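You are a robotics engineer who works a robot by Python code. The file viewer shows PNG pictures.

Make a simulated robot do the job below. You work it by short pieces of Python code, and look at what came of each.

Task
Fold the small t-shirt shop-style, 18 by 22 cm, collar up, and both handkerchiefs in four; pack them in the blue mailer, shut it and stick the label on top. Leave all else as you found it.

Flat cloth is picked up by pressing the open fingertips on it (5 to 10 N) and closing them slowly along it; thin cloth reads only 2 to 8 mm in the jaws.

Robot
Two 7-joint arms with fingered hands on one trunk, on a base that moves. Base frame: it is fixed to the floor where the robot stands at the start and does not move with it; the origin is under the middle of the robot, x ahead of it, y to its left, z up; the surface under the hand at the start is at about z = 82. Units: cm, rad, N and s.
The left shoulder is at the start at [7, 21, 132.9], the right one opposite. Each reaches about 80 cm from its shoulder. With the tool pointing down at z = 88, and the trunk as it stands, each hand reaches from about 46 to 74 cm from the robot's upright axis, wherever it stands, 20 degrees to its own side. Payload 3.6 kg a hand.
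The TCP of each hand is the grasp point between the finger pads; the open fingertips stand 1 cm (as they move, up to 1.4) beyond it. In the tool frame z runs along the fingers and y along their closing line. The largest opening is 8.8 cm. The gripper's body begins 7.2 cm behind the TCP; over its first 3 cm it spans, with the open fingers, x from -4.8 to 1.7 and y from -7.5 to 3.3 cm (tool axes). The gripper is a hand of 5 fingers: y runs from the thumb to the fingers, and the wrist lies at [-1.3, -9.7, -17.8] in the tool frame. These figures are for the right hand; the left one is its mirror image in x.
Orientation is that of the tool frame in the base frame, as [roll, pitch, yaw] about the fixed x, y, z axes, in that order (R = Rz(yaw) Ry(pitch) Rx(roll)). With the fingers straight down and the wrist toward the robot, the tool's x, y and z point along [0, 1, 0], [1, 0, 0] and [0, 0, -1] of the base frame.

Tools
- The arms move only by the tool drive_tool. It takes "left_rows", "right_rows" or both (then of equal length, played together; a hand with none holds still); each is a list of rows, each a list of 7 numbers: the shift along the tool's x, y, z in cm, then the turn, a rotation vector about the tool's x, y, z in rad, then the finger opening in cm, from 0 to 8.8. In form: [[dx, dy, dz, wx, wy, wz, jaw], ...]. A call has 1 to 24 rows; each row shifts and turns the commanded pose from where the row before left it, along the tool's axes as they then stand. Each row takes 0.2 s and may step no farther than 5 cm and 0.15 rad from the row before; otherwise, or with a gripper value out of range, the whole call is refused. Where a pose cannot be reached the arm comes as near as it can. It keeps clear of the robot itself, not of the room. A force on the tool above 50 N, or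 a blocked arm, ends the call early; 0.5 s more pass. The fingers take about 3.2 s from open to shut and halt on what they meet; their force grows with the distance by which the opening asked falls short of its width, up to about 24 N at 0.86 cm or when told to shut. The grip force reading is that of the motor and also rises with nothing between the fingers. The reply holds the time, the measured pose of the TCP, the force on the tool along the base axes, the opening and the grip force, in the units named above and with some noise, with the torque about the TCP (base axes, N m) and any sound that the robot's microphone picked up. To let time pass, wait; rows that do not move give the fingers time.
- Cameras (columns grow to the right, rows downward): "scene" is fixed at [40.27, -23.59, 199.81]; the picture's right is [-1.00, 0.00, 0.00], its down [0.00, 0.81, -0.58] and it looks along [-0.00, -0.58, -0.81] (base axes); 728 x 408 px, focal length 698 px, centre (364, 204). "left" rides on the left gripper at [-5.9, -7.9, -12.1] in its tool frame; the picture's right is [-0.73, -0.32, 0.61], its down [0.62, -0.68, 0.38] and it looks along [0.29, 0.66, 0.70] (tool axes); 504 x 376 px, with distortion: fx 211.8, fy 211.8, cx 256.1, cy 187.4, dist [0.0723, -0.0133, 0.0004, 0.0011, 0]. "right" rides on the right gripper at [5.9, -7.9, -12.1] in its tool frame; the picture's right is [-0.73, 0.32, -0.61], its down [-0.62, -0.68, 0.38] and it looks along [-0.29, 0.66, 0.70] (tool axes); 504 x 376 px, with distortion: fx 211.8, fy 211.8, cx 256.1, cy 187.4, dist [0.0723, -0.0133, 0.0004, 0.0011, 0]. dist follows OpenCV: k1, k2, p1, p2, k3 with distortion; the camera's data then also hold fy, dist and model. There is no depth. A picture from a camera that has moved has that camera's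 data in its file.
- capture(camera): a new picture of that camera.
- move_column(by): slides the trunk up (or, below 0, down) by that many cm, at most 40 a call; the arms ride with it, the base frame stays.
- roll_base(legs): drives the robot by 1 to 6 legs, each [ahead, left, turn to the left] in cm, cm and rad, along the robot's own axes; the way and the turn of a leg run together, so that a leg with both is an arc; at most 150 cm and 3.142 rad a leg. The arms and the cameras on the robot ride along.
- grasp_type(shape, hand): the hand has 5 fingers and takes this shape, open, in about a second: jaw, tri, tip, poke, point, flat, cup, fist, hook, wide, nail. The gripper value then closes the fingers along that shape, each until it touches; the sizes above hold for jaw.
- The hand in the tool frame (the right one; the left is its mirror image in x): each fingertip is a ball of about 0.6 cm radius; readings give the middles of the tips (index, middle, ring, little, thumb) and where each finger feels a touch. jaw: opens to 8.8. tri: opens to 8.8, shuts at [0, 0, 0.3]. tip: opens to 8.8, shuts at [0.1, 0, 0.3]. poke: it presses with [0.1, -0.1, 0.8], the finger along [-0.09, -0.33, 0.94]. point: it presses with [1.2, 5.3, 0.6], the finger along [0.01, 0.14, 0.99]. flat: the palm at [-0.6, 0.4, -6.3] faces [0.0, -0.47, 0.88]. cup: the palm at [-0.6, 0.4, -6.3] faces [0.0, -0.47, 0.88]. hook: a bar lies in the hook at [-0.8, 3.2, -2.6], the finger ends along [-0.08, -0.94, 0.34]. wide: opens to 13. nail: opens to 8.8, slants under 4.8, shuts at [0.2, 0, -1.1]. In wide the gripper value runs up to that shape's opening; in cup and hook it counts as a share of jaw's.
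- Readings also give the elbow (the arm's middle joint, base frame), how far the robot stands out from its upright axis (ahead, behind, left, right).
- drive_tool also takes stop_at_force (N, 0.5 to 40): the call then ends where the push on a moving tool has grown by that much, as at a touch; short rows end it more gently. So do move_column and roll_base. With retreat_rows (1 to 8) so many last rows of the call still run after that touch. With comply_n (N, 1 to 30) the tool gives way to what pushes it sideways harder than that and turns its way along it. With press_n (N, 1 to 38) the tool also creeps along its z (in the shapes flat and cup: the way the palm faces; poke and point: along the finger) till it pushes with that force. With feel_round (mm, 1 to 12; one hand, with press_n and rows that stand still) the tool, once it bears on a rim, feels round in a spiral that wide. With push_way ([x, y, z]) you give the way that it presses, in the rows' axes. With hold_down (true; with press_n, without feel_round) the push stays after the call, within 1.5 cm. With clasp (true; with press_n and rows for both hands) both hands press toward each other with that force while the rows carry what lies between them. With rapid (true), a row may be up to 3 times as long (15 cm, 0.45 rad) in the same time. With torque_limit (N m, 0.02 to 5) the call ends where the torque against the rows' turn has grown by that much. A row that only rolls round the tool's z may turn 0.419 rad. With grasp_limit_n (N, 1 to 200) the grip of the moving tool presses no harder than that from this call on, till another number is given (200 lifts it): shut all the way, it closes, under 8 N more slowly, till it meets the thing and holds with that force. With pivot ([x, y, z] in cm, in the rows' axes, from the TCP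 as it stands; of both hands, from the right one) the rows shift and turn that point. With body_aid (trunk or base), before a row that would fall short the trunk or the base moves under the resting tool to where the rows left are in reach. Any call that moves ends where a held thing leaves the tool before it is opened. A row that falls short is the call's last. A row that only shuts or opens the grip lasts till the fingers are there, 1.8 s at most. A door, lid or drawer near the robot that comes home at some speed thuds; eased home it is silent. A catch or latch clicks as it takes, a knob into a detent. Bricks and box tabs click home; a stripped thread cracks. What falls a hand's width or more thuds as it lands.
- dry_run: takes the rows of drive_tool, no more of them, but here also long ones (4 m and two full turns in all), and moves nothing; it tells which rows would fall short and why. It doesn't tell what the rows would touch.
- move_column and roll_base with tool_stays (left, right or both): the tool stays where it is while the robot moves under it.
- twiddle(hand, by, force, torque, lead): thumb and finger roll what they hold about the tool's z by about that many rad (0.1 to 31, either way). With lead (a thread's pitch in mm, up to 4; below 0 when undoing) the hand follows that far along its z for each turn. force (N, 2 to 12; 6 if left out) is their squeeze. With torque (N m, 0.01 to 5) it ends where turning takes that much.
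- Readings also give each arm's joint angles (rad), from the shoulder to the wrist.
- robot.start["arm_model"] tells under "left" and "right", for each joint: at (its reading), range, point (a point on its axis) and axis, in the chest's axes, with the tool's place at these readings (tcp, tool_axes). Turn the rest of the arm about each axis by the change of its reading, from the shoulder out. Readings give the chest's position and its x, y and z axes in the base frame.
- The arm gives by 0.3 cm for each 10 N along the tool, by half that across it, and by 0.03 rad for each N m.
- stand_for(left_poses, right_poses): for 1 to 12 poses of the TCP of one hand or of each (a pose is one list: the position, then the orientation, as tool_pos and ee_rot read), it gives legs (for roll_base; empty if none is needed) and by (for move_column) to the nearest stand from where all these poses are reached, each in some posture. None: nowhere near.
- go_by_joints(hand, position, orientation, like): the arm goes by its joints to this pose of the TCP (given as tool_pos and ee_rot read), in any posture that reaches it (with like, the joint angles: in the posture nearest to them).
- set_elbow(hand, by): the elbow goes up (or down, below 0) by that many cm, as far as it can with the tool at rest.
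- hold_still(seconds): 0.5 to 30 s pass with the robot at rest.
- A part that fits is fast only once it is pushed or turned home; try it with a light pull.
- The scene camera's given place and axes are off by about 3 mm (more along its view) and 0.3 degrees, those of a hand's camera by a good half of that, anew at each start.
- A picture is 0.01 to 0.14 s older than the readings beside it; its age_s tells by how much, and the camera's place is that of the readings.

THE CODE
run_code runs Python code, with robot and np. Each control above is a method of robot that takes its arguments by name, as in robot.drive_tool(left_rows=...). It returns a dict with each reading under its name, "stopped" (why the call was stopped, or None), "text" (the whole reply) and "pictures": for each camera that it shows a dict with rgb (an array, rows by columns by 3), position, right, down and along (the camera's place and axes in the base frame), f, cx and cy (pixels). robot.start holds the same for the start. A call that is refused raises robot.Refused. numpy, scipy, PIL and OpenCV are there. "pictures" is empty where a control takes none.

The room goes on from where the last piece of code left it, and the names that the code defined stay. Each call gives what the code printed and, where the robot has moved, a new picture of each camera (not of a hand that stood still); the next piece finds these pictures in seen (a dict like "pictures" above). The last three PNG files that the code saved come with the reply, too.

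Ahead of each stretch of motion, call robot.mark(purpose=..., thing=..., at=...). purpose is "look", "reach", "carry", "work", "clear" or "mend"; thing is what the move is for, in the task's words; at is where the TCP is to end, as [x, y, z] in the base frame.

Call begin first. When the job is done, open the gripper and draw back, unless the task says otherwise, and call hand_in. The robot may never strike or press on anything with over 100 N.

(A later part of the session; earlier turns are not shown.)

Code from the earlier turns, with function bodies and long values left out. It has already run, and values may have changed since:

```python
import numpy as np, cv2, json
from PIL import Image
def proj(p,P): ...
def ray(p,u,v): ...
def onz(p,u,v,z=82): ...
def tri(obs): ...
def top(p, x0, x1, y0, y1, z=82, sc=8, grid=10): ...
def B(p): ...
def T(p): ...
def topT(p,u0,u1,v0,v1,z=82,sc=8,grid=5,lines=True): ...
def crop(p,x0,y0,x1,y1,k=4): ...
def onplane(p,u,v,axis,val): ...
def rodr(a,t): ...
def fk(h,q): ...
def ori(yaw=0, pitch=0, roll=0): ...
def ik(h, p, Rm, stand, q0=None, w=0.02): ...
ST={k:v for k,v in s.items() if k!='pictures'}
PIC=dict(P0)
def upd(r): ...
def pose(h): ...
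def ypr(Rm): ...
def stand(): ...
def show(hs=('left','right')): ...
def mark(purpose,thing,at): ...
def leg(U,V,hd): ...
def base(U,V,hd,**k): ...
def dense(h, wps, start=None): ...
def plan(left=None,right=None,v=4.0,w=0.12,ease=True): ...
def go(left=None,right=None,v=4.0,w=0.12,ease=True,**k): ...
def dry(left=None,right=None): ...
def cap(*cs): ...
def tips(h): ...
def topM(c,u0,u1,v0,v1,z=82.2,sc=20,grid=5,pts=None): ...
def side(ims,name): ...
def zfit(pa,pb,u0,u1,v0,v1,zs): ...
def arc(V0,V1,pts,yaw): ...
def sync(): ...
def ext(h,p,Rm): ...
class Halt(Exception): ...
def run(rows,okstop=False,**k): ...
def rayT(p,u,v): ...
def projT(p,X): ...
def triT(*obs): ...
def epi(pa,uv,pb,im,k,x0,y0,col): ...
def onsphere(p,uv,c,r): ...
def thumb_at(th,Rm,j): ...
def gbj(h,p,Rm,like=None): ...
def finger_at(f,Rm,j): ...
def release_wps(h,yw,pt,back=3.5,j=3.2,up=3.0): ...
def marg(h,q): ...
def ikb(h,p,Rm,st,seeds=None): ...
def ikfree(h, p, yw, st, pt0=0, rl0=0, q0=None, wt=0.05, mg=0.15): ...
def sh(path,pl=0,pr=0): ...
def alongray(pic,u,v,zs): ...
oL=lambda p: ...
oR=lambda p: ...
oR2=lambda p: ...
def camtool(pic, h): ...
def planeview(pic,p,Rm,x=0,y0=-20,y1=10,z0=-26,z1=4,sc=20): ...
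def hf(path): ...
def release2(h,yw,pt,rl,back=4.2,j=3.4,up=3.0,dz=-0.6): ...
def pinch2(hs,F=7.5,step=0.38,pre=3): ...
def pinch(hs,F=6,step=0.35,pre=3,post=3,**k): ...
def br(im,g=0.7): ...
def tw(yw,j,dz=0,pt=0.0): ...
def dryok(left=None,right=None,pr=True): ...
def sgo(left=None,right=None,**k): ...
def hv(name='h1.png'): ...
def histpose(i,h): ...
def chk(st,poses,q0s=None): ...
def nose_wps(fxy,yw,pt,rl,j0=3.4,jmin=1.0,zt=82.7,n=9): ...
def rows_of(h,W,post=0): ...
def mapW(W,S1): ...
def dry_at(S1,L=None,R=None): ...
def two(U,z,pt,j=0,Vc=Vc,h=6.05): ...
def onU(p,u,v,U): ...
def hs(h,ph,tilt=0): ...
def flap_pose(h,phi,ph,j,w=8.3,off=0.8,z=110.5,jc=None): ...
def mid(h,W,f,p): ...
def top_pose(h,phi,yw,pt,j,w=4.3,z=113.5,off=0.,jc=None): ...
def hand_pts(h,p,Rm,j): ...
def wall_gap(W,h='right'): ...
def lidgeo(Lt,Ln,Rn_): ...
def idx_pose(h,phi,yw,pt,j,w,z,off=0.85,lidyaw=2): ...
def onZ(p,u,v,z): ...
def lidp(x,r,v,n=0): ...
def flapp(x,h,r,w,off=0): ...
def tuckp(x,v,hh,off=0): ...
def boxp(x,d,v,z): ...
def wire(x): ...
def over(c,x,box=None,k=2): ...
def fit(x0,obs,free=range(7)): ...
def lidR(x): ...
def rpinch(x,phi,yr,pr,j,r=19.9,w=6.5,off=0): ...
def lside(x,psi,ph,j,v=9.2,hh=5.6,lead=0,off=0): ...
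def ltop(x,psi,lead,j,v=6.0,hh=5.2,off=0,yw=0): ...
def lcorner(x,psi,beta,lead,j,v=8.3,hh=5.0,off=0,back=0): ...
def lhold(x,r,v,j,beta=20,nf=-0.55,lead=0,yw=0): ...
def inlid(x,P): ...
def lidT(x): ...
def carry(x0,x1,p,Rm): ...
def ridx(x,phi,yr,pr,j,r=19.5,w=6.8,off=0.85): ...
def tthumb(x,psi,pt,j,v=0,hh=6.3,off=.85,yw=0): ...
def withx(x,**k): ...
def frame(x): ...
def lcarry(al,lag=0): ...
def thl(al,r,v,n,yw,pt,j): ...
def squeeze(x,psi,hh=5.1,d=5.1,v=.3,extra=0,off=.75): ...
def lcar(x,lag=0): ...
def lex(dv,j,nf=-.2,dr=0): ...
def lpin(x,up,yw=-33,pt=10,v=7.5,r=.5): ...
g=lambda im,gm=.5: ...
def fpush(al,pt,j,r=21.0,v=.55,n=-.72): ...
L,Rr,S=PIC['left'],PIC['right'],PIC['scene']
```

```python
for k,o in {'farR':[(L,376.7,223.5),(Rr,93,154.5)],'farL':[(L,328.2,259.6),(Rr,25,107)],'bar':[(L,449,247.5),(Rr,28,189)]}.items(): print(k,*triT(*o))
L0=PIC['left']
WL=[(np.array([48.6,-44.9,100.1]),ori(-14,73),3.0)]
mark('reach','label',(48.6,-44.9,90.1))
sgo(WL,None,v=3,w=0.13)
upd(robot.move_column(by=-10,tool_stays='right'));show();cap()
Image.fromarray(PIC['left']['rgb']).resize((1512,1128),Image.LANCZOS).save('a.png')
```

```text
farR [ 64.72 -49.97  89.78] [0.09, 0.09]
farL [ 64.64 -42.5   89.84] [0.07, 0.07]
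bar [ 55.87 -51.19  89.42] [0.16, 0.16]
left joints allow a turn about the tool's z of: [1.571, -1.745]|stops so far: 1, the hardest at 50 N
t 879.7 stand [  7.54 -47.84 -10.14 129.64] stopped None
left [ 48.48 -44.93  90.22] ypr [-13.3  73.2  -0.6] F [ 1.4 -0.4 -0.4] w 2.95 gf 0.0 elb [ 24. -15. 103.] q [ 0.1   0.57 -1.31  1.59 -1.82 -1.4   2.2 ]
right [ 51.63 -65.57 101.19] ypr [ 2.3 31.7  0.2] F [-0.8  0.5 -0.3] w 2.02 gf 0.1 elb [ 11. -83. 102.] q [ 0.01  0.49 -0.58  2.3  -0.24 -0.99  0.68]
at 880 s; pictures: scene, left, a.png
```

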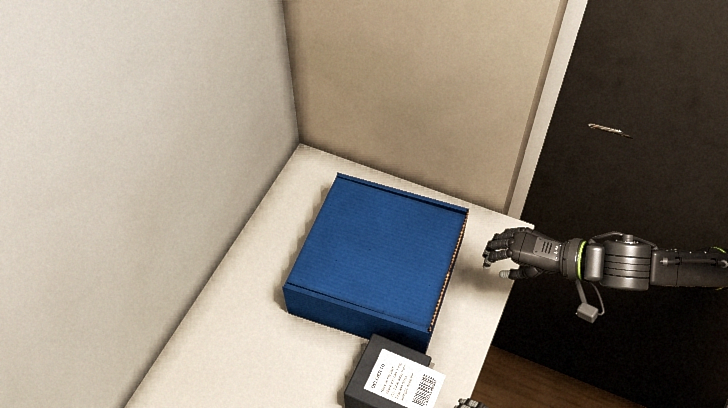

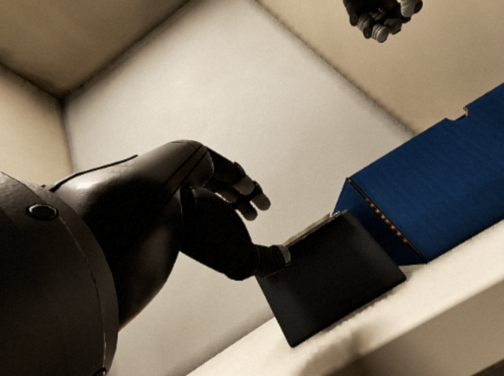

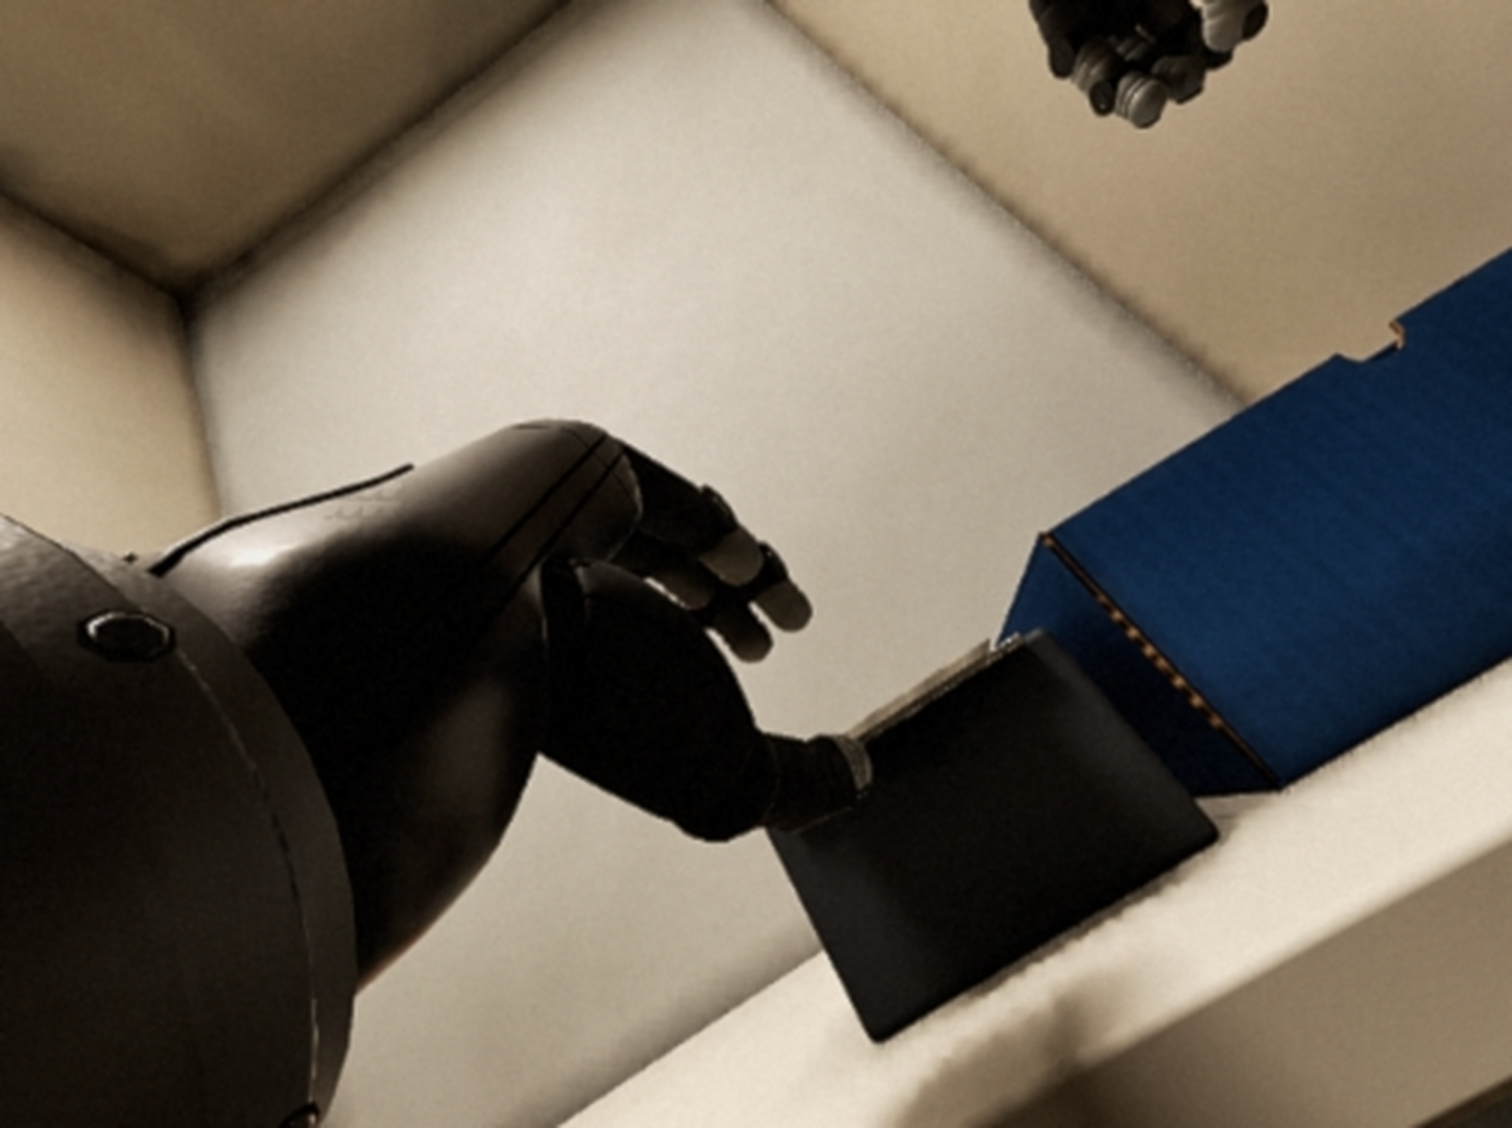

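```python
L=PIC['left']
g(crop(L,270,195,360,265,12),.7).save('a.png')
print(triT((L,329.3,212.7),(L0,461.5,268.5)));print(triT((L,339,210.5),(L0,449,247.5)))
print(onU(L,329.3,212.7,53.0),onU(L,300,232.5,53.0));print(tips('left').round(2))
```

```text
(array([ 53.36, -50.02,  89.49]), [0.05, 0.05])
(array([ 55.47, -51.12,  89.52]), [0.0, 0.0])
[ 53.  -49.9  89.4] [ 53.  -46.8  89.4]
[[ 49.16 -45.65  92.16]
 [ 49.49 -44.27  92.17]
 [ 49.71 -42.84  92.27]
 [ 49.05 -41.37  92.68]
 [ 48.08 -44.81  88.04]]
at 880 s; pictures: a.png
```

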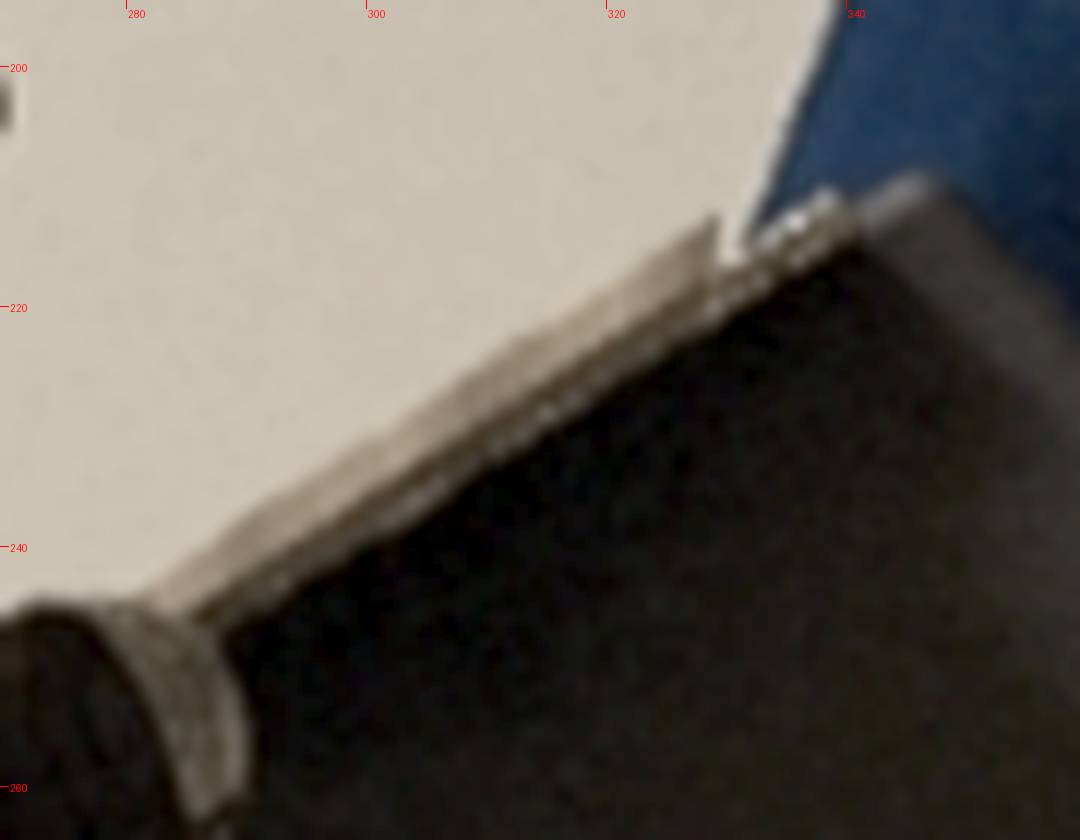

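```python
for pt in(80,76,73):
    WL=[(np.array([51.3,-46.1,89.65]),ori(-11,pt),2.2),(np.array([54.05,-46.3,89.6]),ori(-10,pt),1.6)]
    ok=dryok(WL,None);print(pt,ok)
    if ok: break
mark('reach','label',WL[-1][0])
sgo(WL,None,v=[1.6,1.0],w=0.08,stop_at_force=6,okstop=True);show(('left',))
print(tips('left').round(2))
```

```text
80 True
left joints allow a turn about the tool's z of: [1.571, -1.047]|stops so far: 1, the hardest at 50 N
t 882.6 stand [  7.54 -47.84 -10.14 129.61] stopped None
left [ 54.08 -46.35  89.56] ypr [-11.3  80.    1.3] F [ 0.3 -0.3 -2.2] w 1.61 gf 0.0 elb [ 24. -21. 100.] q [ 0.08  0.36 -1.04  1.3  -2.03 -1.33  2.35]
[[ 54.56 -46.93  90.86]
 [ 54.74 -45.46  90.83]
 [ 54.74 -44.16  90.98]
 [ 54.03 -42.83  91.28]
 [ 54.08 -46.32  87.99]]
at 883 s; pictures: scene, left
```

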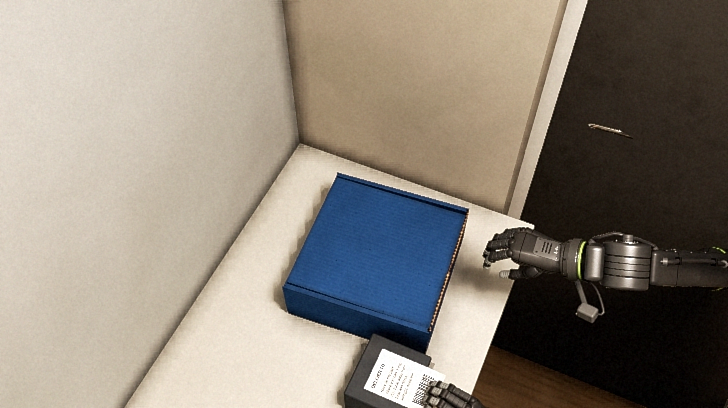

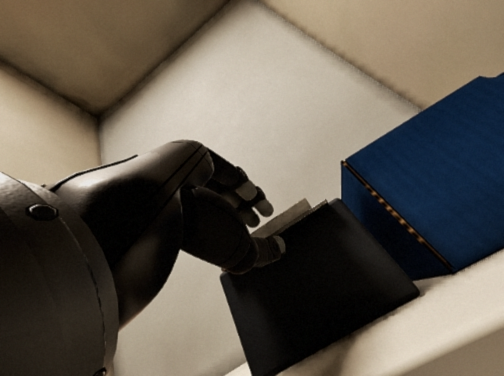

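```python
pl,Rl=pose('left')
d=Rl.T@np.array([.12,0,.1])
run({'left_rows':[[*map(float,d),0,0,0,1.2],[0,0,0,0,0,0,0],[0,0,0,0,0,0,0]]},grasp_limit_n=12)
show(('left',));print([l for l in ST['text'].split('\n') if 'touch' in l])
pl,Rl=pose('left')
WL=[(pl+[-.15,0,.8],Rl,0),(pl+[-.5,0,1.8],Rl,0)]
mark('carry','label',WL[-1][0])
sgo(WL,None,v=.4,stop_at_force=7,okstop=True);show(('left',));cap();print([l for l in ST['text'].split('\n') if 'touch' in l])
side([g(crop(PIC['left'],200,120,400,300,4),.7),crop(PIC['right'],0,70,150,250,4)],'a.png');crop(PIC['scene'],330,320,480,408,7).save('b.png')
```

```text
left joints allow a turn about the tool's z of: [2.443, -1.047]|stops so far: 1, the hardest at 50 N
t 884.6 stand [  7.54 -47.85 -10.14 129.6 ] stopped None
left [ 54.25 -46.28  89.63] ypr [-11.9  80.1   2. ] F [ 2.  -0.8  1.1] w 0.0 gf 12.6 elb [ 23. -21. 100.] q [ 0.07  0.35 -1.02  1.3  -2.06 -1.31  2.36]
['left_touch: [[-0.54, -0.1, 0.42], [0.82, -0.06, 0.4], [2.24, -0.05, 0.03], [3.48, -0.3, -0.94], [-0.11, -0.08, 0.17]]']
left joints allow a turn about the tool's z of: [2.269, -1.222]|stops so far: 1, the hardest at 50 N
t 886.2 stand [  7.54 -47.84 -10.14 129.6 ] stopped None
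left [ 53.66 -46.27  91.38] ypr [-11.2  80.    1.3] F [ 1.  -0.4 -1.3] w 0.0 gf 12.3 elb [ 21. -21. 100.] q [-0.03  0.34 -0.88  1.41 -2.15 -1.21  2.35]
['left_touch: [[-0.59, 0.03, 0.29], [0.74, 0.0, 0.26], [2.15, -0.32, -0.05], -, [0.05, -0.03, 0.2]]']
at 886 s; pictures: scene, left, a.png, b.png
```

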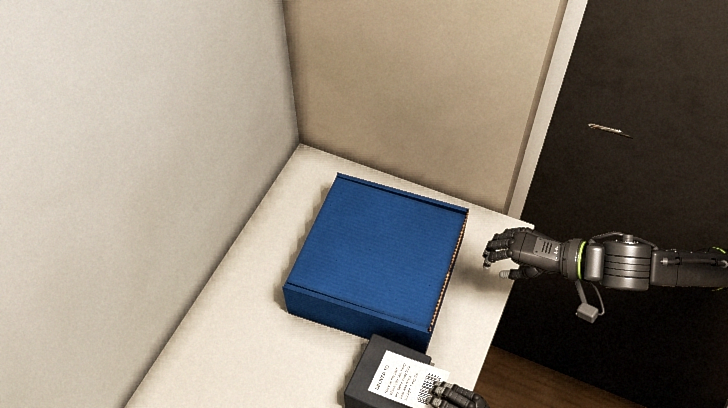

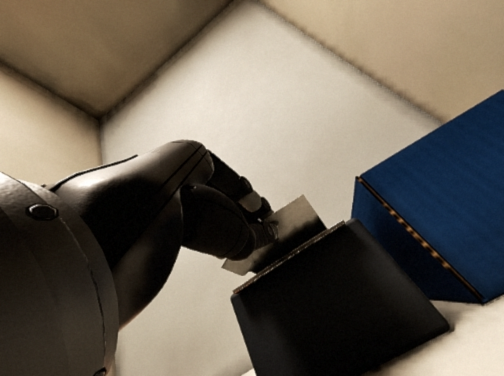

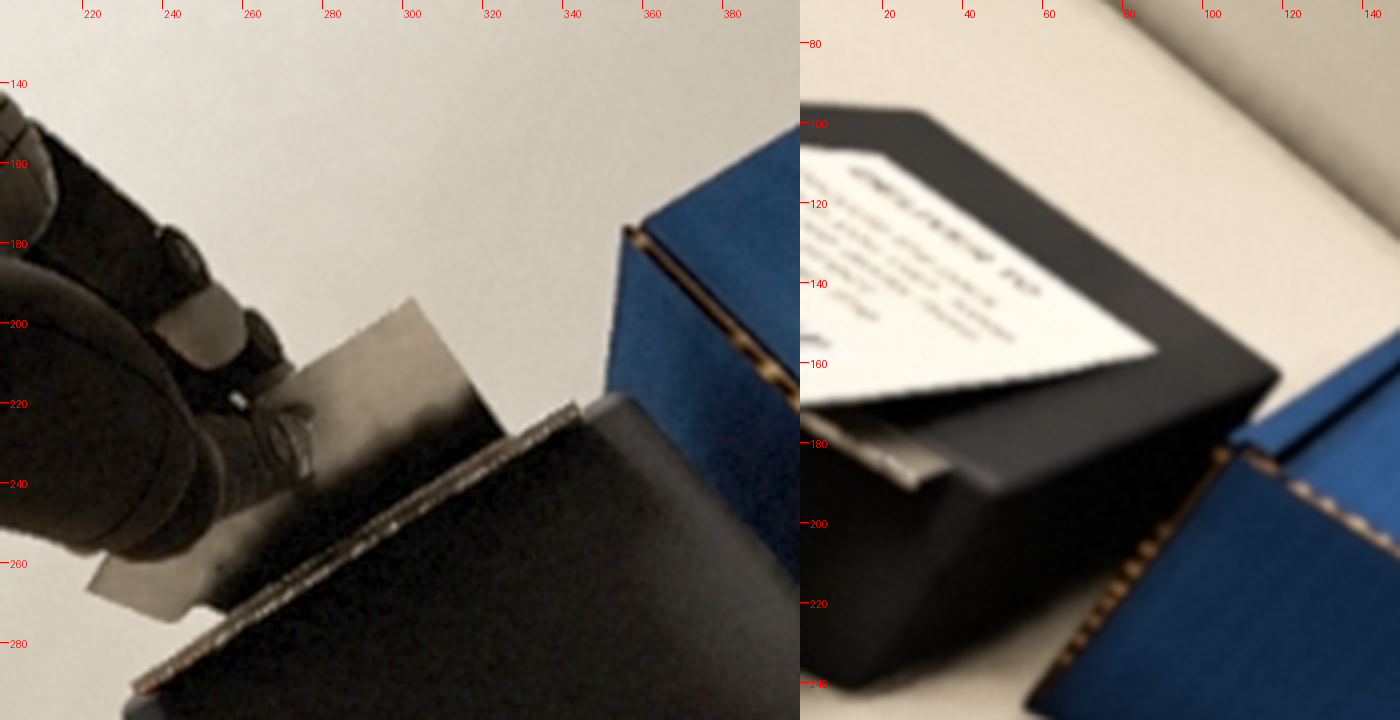

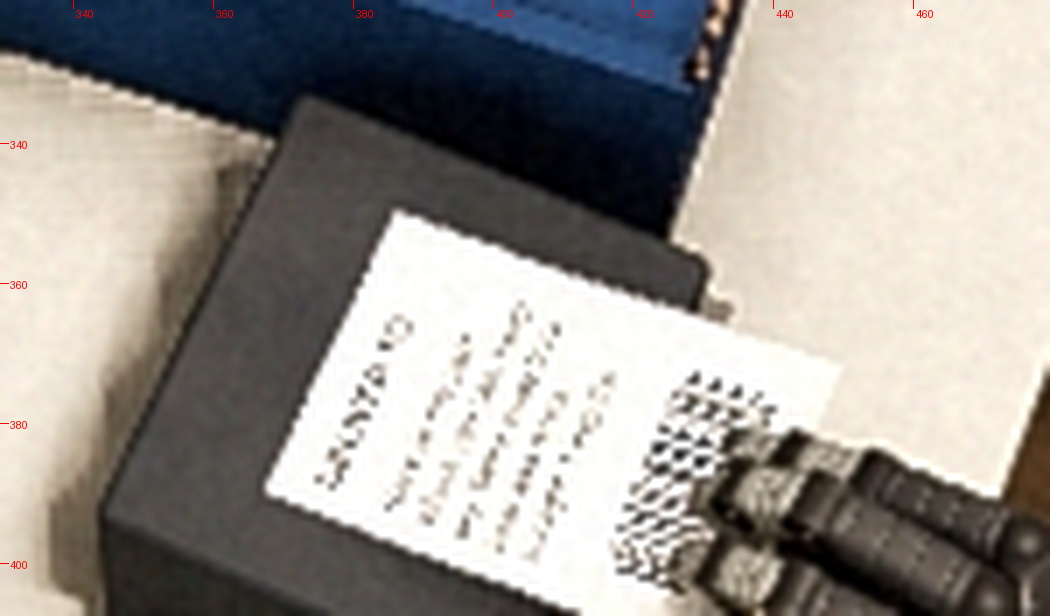

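```python
pl,Rl=pose('left')
WL=[(pl+[0,0,4.2],ori(-11,79),0),(np.array([56.5,-50.5,99.]),ori(-9,76),0),(np.array([63.5,-62,98.8]),ori(-6,72),0)]
WR=[(np.array([58,-71,102.5]),ori(5,31),1),(np.array([67,-75,102]),ori(9,30),0),(np.array([75,-74,100.5]),ori(12,28),0)]
print(wall_gap(WR));chk(stand(),{'left':[w[:2] for w in WL],'right':[w[:2] for w in WR]})
mark('carry','label',WL[-1][0])
sgo(WL,WR,v=[2.2,3,3.2],w=0.1);show();cap();hv('h1.png');crop(PIC['scene'],260,150,520,408,4).save('s1.png')
```

```text
[18.5 16.  13.9 10.7  6.9  6.5  6.6  6.9]
l [ 54. -46.  96.] e 0.0 q [-0.13  0.32 -0.73  1.62 -2.21 -1.    2.29] mg 0.41 6 elb [ 18. -20. 100.] wr [ 35. -41.  89.]
l [ 56. -50.  99.] e 0.0 q [-0.02  0.25 -0.78  1.67 -2.   -0.93  2.02] mg 0.49 6 elb [ 21. -23.  99.] wr [ 37. -46.  94.]
l [ 64. -62.  99.] e 0.0 q [ 0.33 -0.06 -0.9   1.19 -1.83 -1.02  1.94] mg 0.34 2 elb [ 29. -34. 101.] wr [ 44. -59.  95.]
r [ 58. -71. 102.] e 0.0 q [ 0.09  0.3  -0.24  2.1   0.2  -0.92  0.16] mg 0.41 4 elb [ 15. -79. 101.] wr [ 41. -74. 113.]
r [ 67 -75 102] e 0.0 q [ 0.37  0.29 -0.2   1.69  0.48 -0.83 -0.1 ] mg 0.59 6 elb [ 22. -80. 103.] wr [ 50. -79. 113.]
r [ 75. -74. 100.] e 0.0 q [ 0.63  0.16 -0.22  1.23  0.58 -0.73 -0.34] mg 0.56 2 elb [ 30. -77. 107.] wr [ 59. -79. 112.]
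left joints allow a turn about the tool's z of: [0.873, -0.175]|right joints allow a turn about the tool's z of: [2.269, -0.175]|stops so far: 1, the hardest at 50 N
t 890.3 stand [  7.54 -47.85 -10.14 129.63] stopped None
left [ 63.58 -62.02  98.84] ypr [-5.6 71.9 -0.7] F [ 0.2 -0.1 -0.9] w 0.0 gf 12.1 elb [ 28. -34. 101.] q [ 0.29 -0.05 -0.87  1.24 -1.86 -0.99  1.94]
right [ 75.06 -74.03 100.36] ypr [12.  27.9  0.2] F [-1.   0.1  0. ] w 0.0 gf 3.3 elb [ 30. -86. 111.] q [ 0.79  0.46 -0.78  1.26  0.63 -0.53  0.2 ]
at 890 s; pictures: scene, right, left, h1.png, s1.png
```

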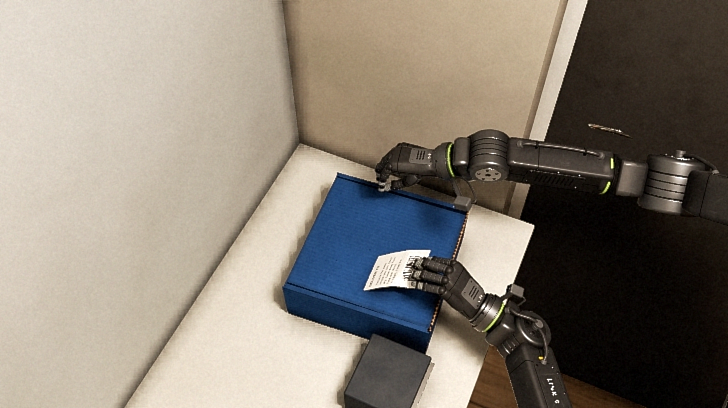

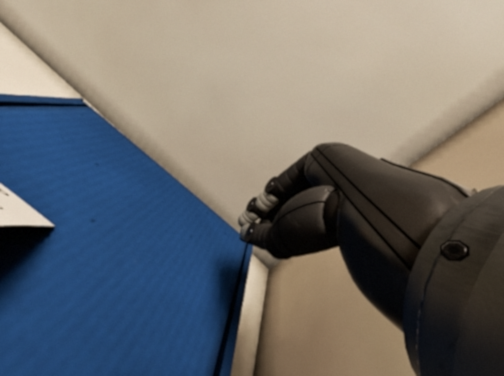

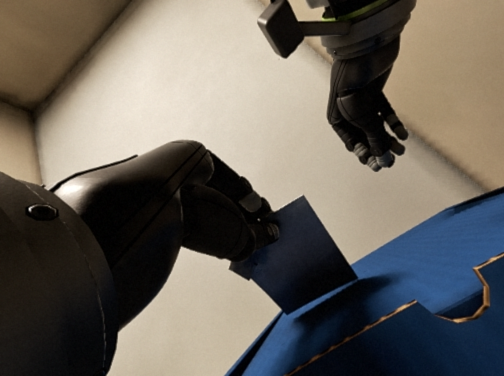

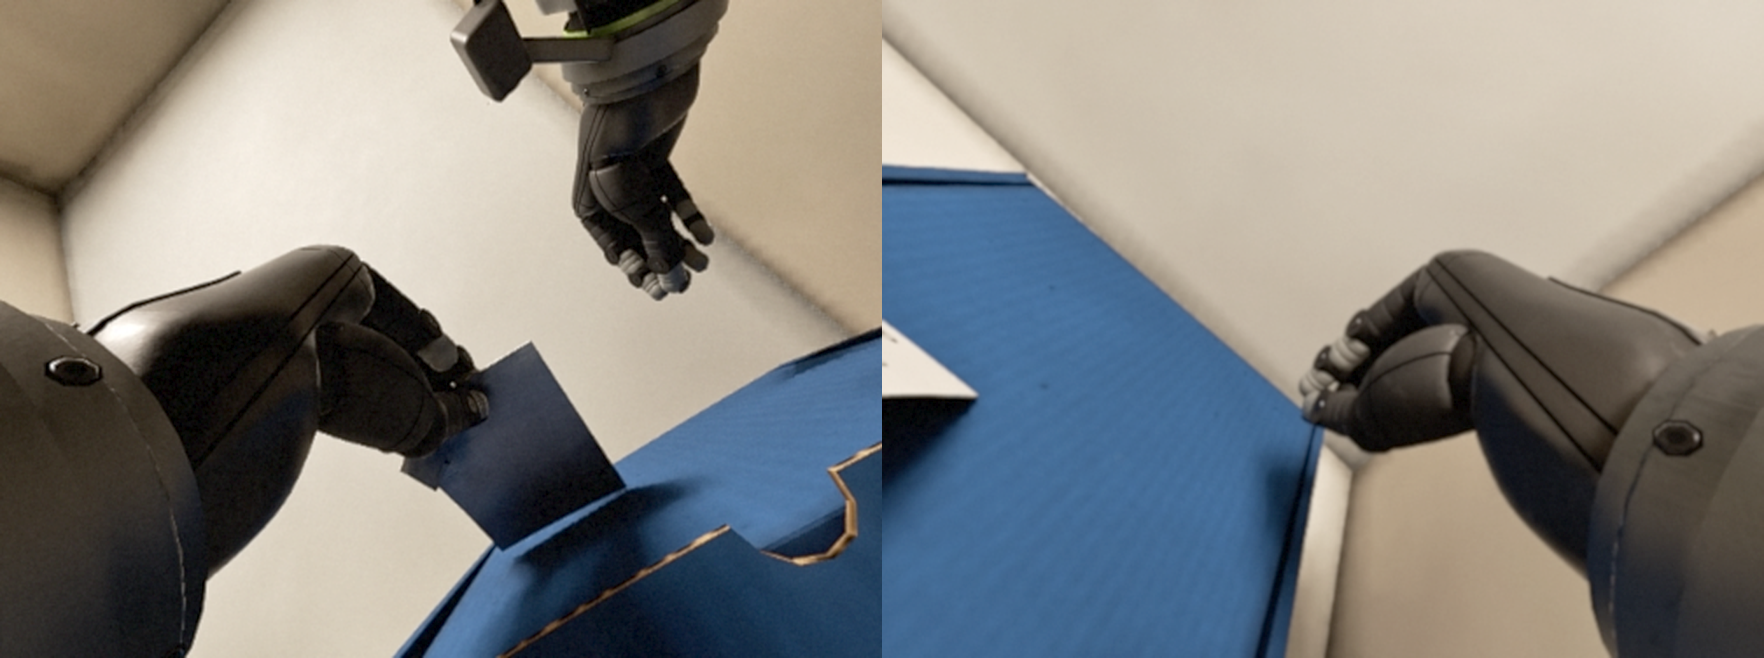

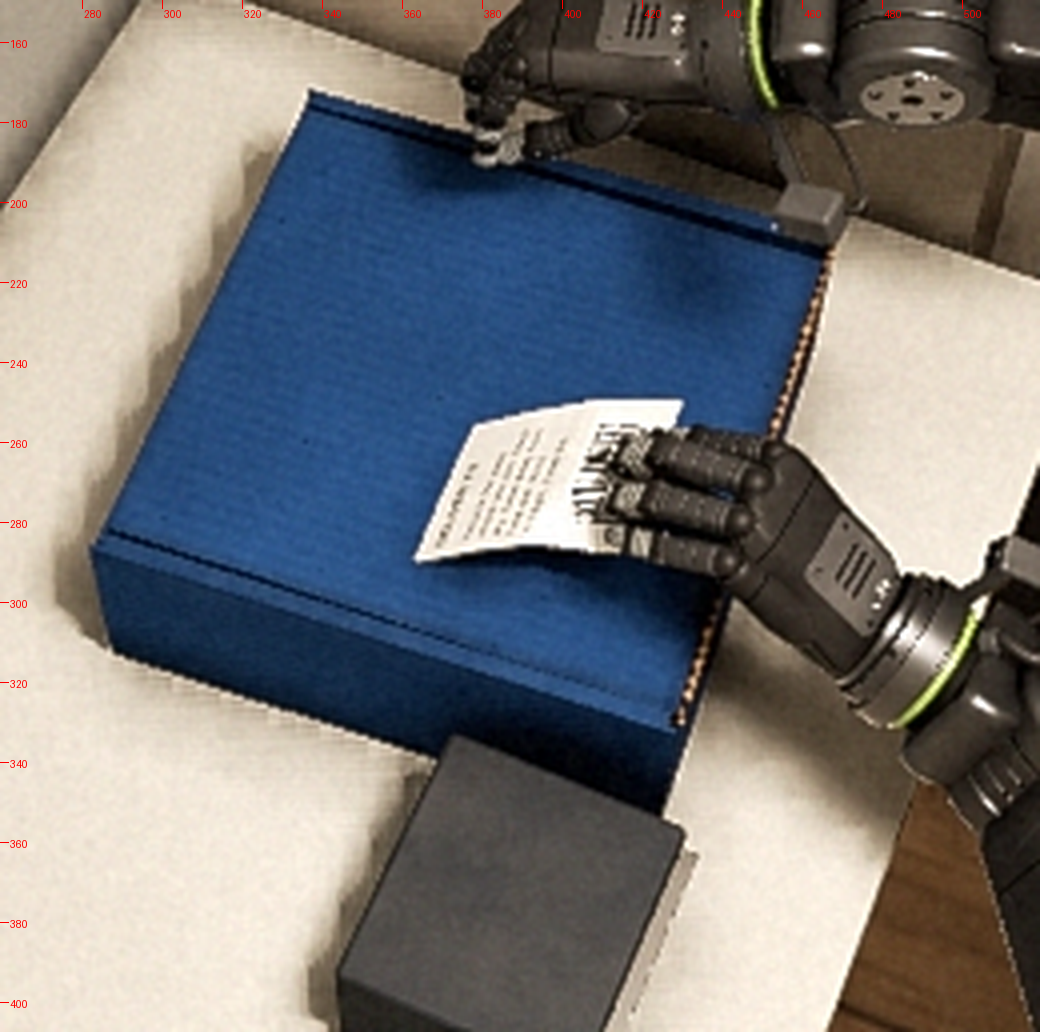

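```python
L,Rr,S=PIC['left'],PIC['right'],PIC['scene']
for k,o in {'farR':[(L,357,279),(Rr,54,227)],'farR_s':[(L,357,279),(S,378,255.5)],'farL':[(L,286,314),(S,363,289.5)],'nearR':[(L,303,195),(S,430,249.5)]}.items(): print(k,*triT(*o))
C=np.array([onZ(S,u,v,92.2) for u,v in((282,286),(336.5,171.5),(468,209),(428.5,332))]);print(C,C.mean(0)+[.5,0,0])
print(tips('left').round(1))
```

```text
farR [ 72.32 -64.65  92.25] [0.05, 0.05]
farR_s [ 71.6  -64.65  92.35] [0.02, 0.02]
farL [ 71.12 -57.19  92.83] [0.18, 0.18]
nearR [ 62.55 -65.75  98.86] [0.01, 0.01]
[[ 84.3 -52.   92.2]
 [ 86.9 -78.8  92.2]
 [ 60.4 -81.2  92.2]
 [ 57.8 -54.6  92.2]] [ 72.85 -66.65  92.2 ]
[[ 63.9 -62.5  99.2]
 [ 64.1 -61.2  99.1]
 [ 63.9 -59.7  98.9]
 [ 62.9 -58.4  99.1]
 [ 63.6 -62.   98.4]]
at 890 s; pictures: none, as the robot has not moved
```

```python
WL=[(np.array([66.5,-64.3,99.8]),ori(-5.6,72),0),(np.array([70.2,-66.6,99.3]),ori(-5.6,71),0),(np.array([69.6,-66.7,97.2]),ori(-5.6,67),0),(np.array([68.7,-66.8,94.8]),ori(-5.6,60),0)]
PR=hand_pts('right',*pose('right'),0)
for w_ in WL:
    PL=hand_pts('left',*w_);D=np.linalg.norm(PR[:,None]-PL[None],axis=2);i=np.unravel_index(D.argmin(),D.shape);print(D.min().round(1),PR[i[0]].round(1),PL[i[1]].round(1),'low',PL[PL[:,0]>57][:,2].min().round(1))
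mark('carry','label',WL[-1][0])
sgo(WL,None,v=[2,2,1.2,1],w=0.08,stop_at_force=6,okstop=True);show();cap();hv('h1.png');crop(PIC['scene'],260,150,520,408,4).save('s1.png')
```

```text
4.1 [ 61.1 -69.  107.4] [ 59.7 -65.6 105.4] low 97.6
3.6 [ 61.1 -69.  107.4] [ 63.5 -68.  105. ] low 95.6
4.7 [ 61.1 -69.  107.4] [ 63.4 -68.1 103.4] low 94.4
6.2 [ 61.1 -69.  107.4] [ 63.3 -68.3 101.7] low 93.4
left joints allow a turn about the tool's z of: [2.269, 0.0]|stops so far: 1, the hardest at 50 N
t 896.1 stand [  7.54 -47.85 -10.14 129.61] stopped None
left [ 68.64 -66.92  94.93] ypr [-5.4 60.3  0.1] F [ 0.4 -1.8  2.3] w 0.0 gf 12.2 elb [ 35. -40. 106.] q [ 0.64 -0.17 -1.19  0.8  -1.33 -1.11  1.98]
right [ 75.   -74.06 100.39] ypr [11.8 28.   0.2] F [-1.  -0.  -0.2] w 0.0 gf 2.9 elb [ 30. -86. 111.] q [ 0.79  0.46 -0.78  1.27  0.63 -0.53  0.2 ]
at 897 s; pictures: scene, left, h1.png, s1.png
```

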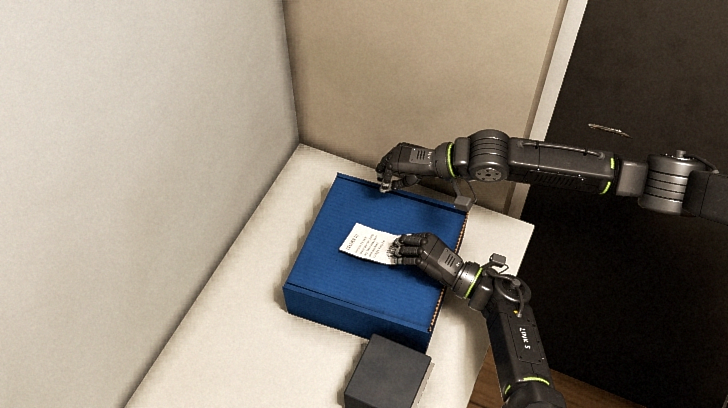

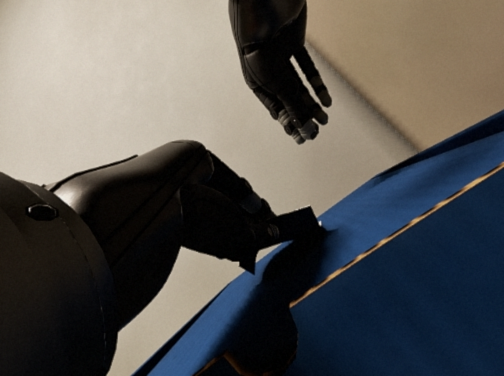

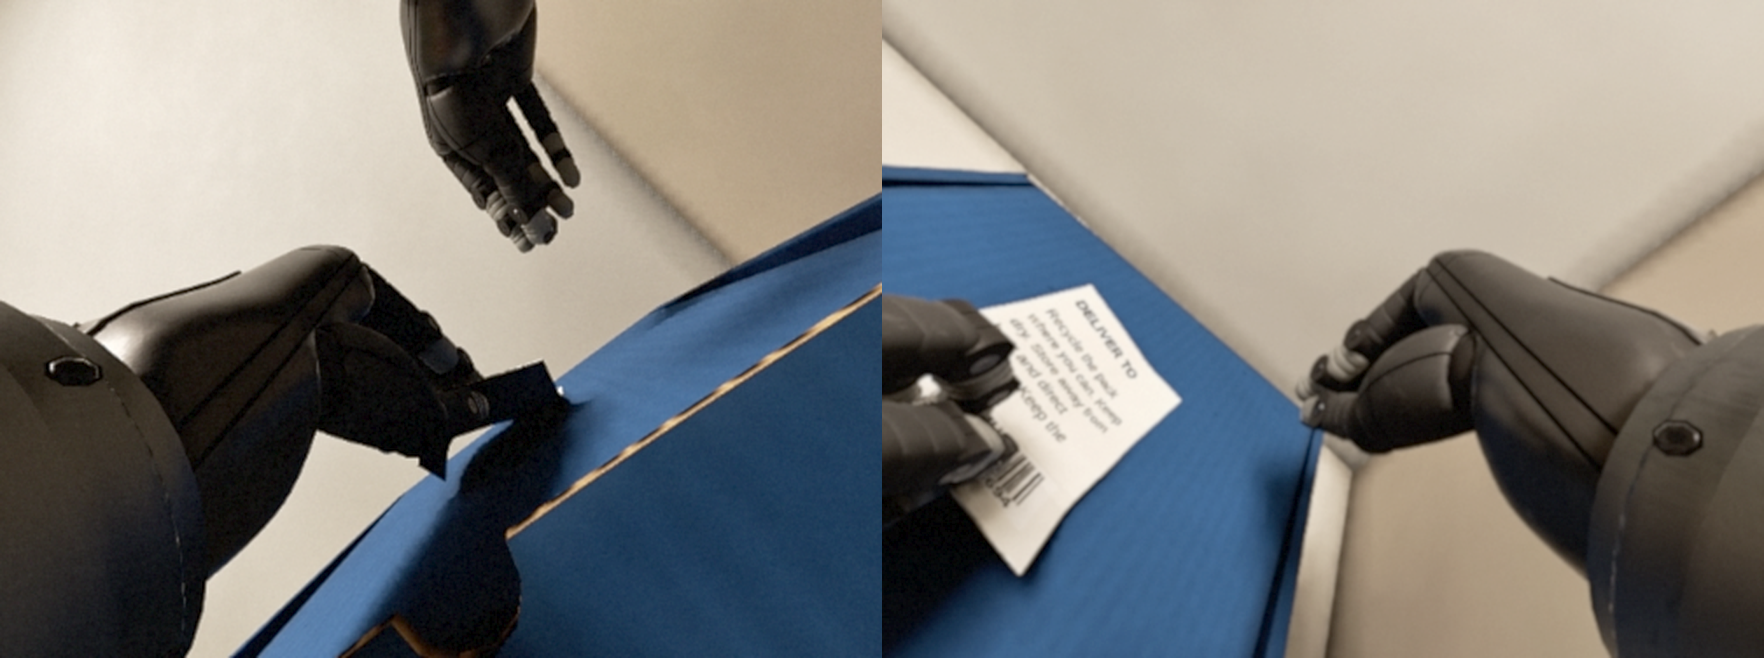

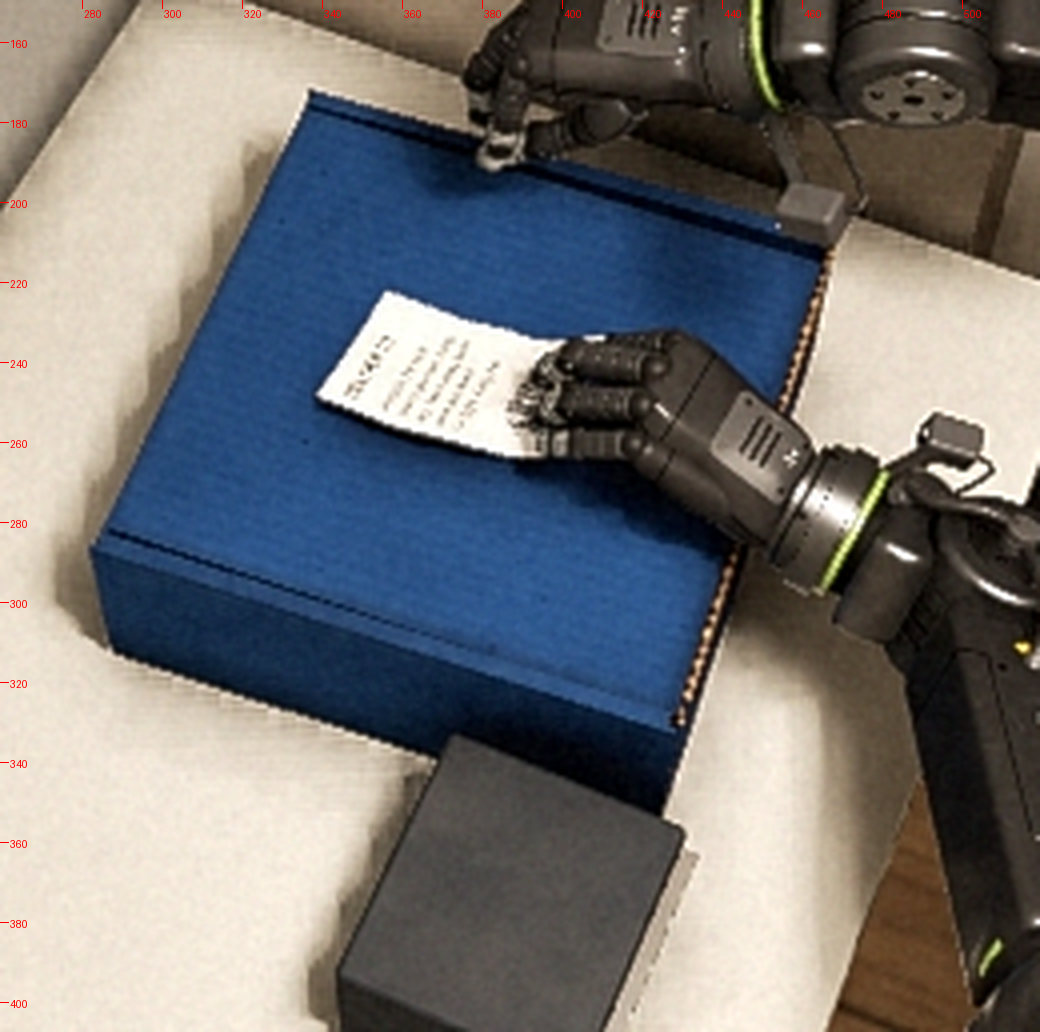

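```python
pl,Rl=pose('left')
mark('clear','label',(56,-54,100))
run({'left_rows':rows_of('left',[(pl+[0,0,.15],Rl,.8),(pl+[-.1,0,.4],Rl,1.6)],post=1)},okstop=True)
WL=[(pl+[-3.2,0,.6],Rl,2.2),(np.array([60.5,-62,98]),ori(-8,58),2.6),(np.array([55,-50,101.]),ori(-12,52),3)]
sgo(WL,None,v=[1.2,3,4],w=0.1);show();cap();hv('h1.png');crop(PIC['scene'],260,150,520,408,4).save('s1.png')
topM('scene',55,90,-85,-48,z=91.9,sc=24,pts=[]).save('c.png')
```

```text
left joints allow a turn about the tool's z of: [2.269, -0.175]|stops so far: 1, the hardest at 50 N
left joints allow a turn about the tool's z of: [4.538, -1.222]|stops so far: 1, the hardest at 50 N
t 901.7 stand [  7.54 -47.85 -10.14 129.63] stopped None
left [ 55.05 -49.96 101.05] ypr [-12.6  52.    0.5] F [ 1.  -1.1 -1.5] w 2.99 gf 0.0 elb [ 29. -16. 104.] q [ 0.25  0.57 -1.11  2.12 -1.03 -1.18  1.43]
right [ 75.08 -73.98 100.38] ypr [12.  27.9  0.2] F [-0.7  0.3 -0.6] w 0.0 gf 3.4 elb [ 30. -85. 111.] q [ 0.79  0.46 -0.78  1.26  0.63 -0.53  0.2 ]
at 903 s; pictures: scene, left, h1.png, s1.png, c.png
```

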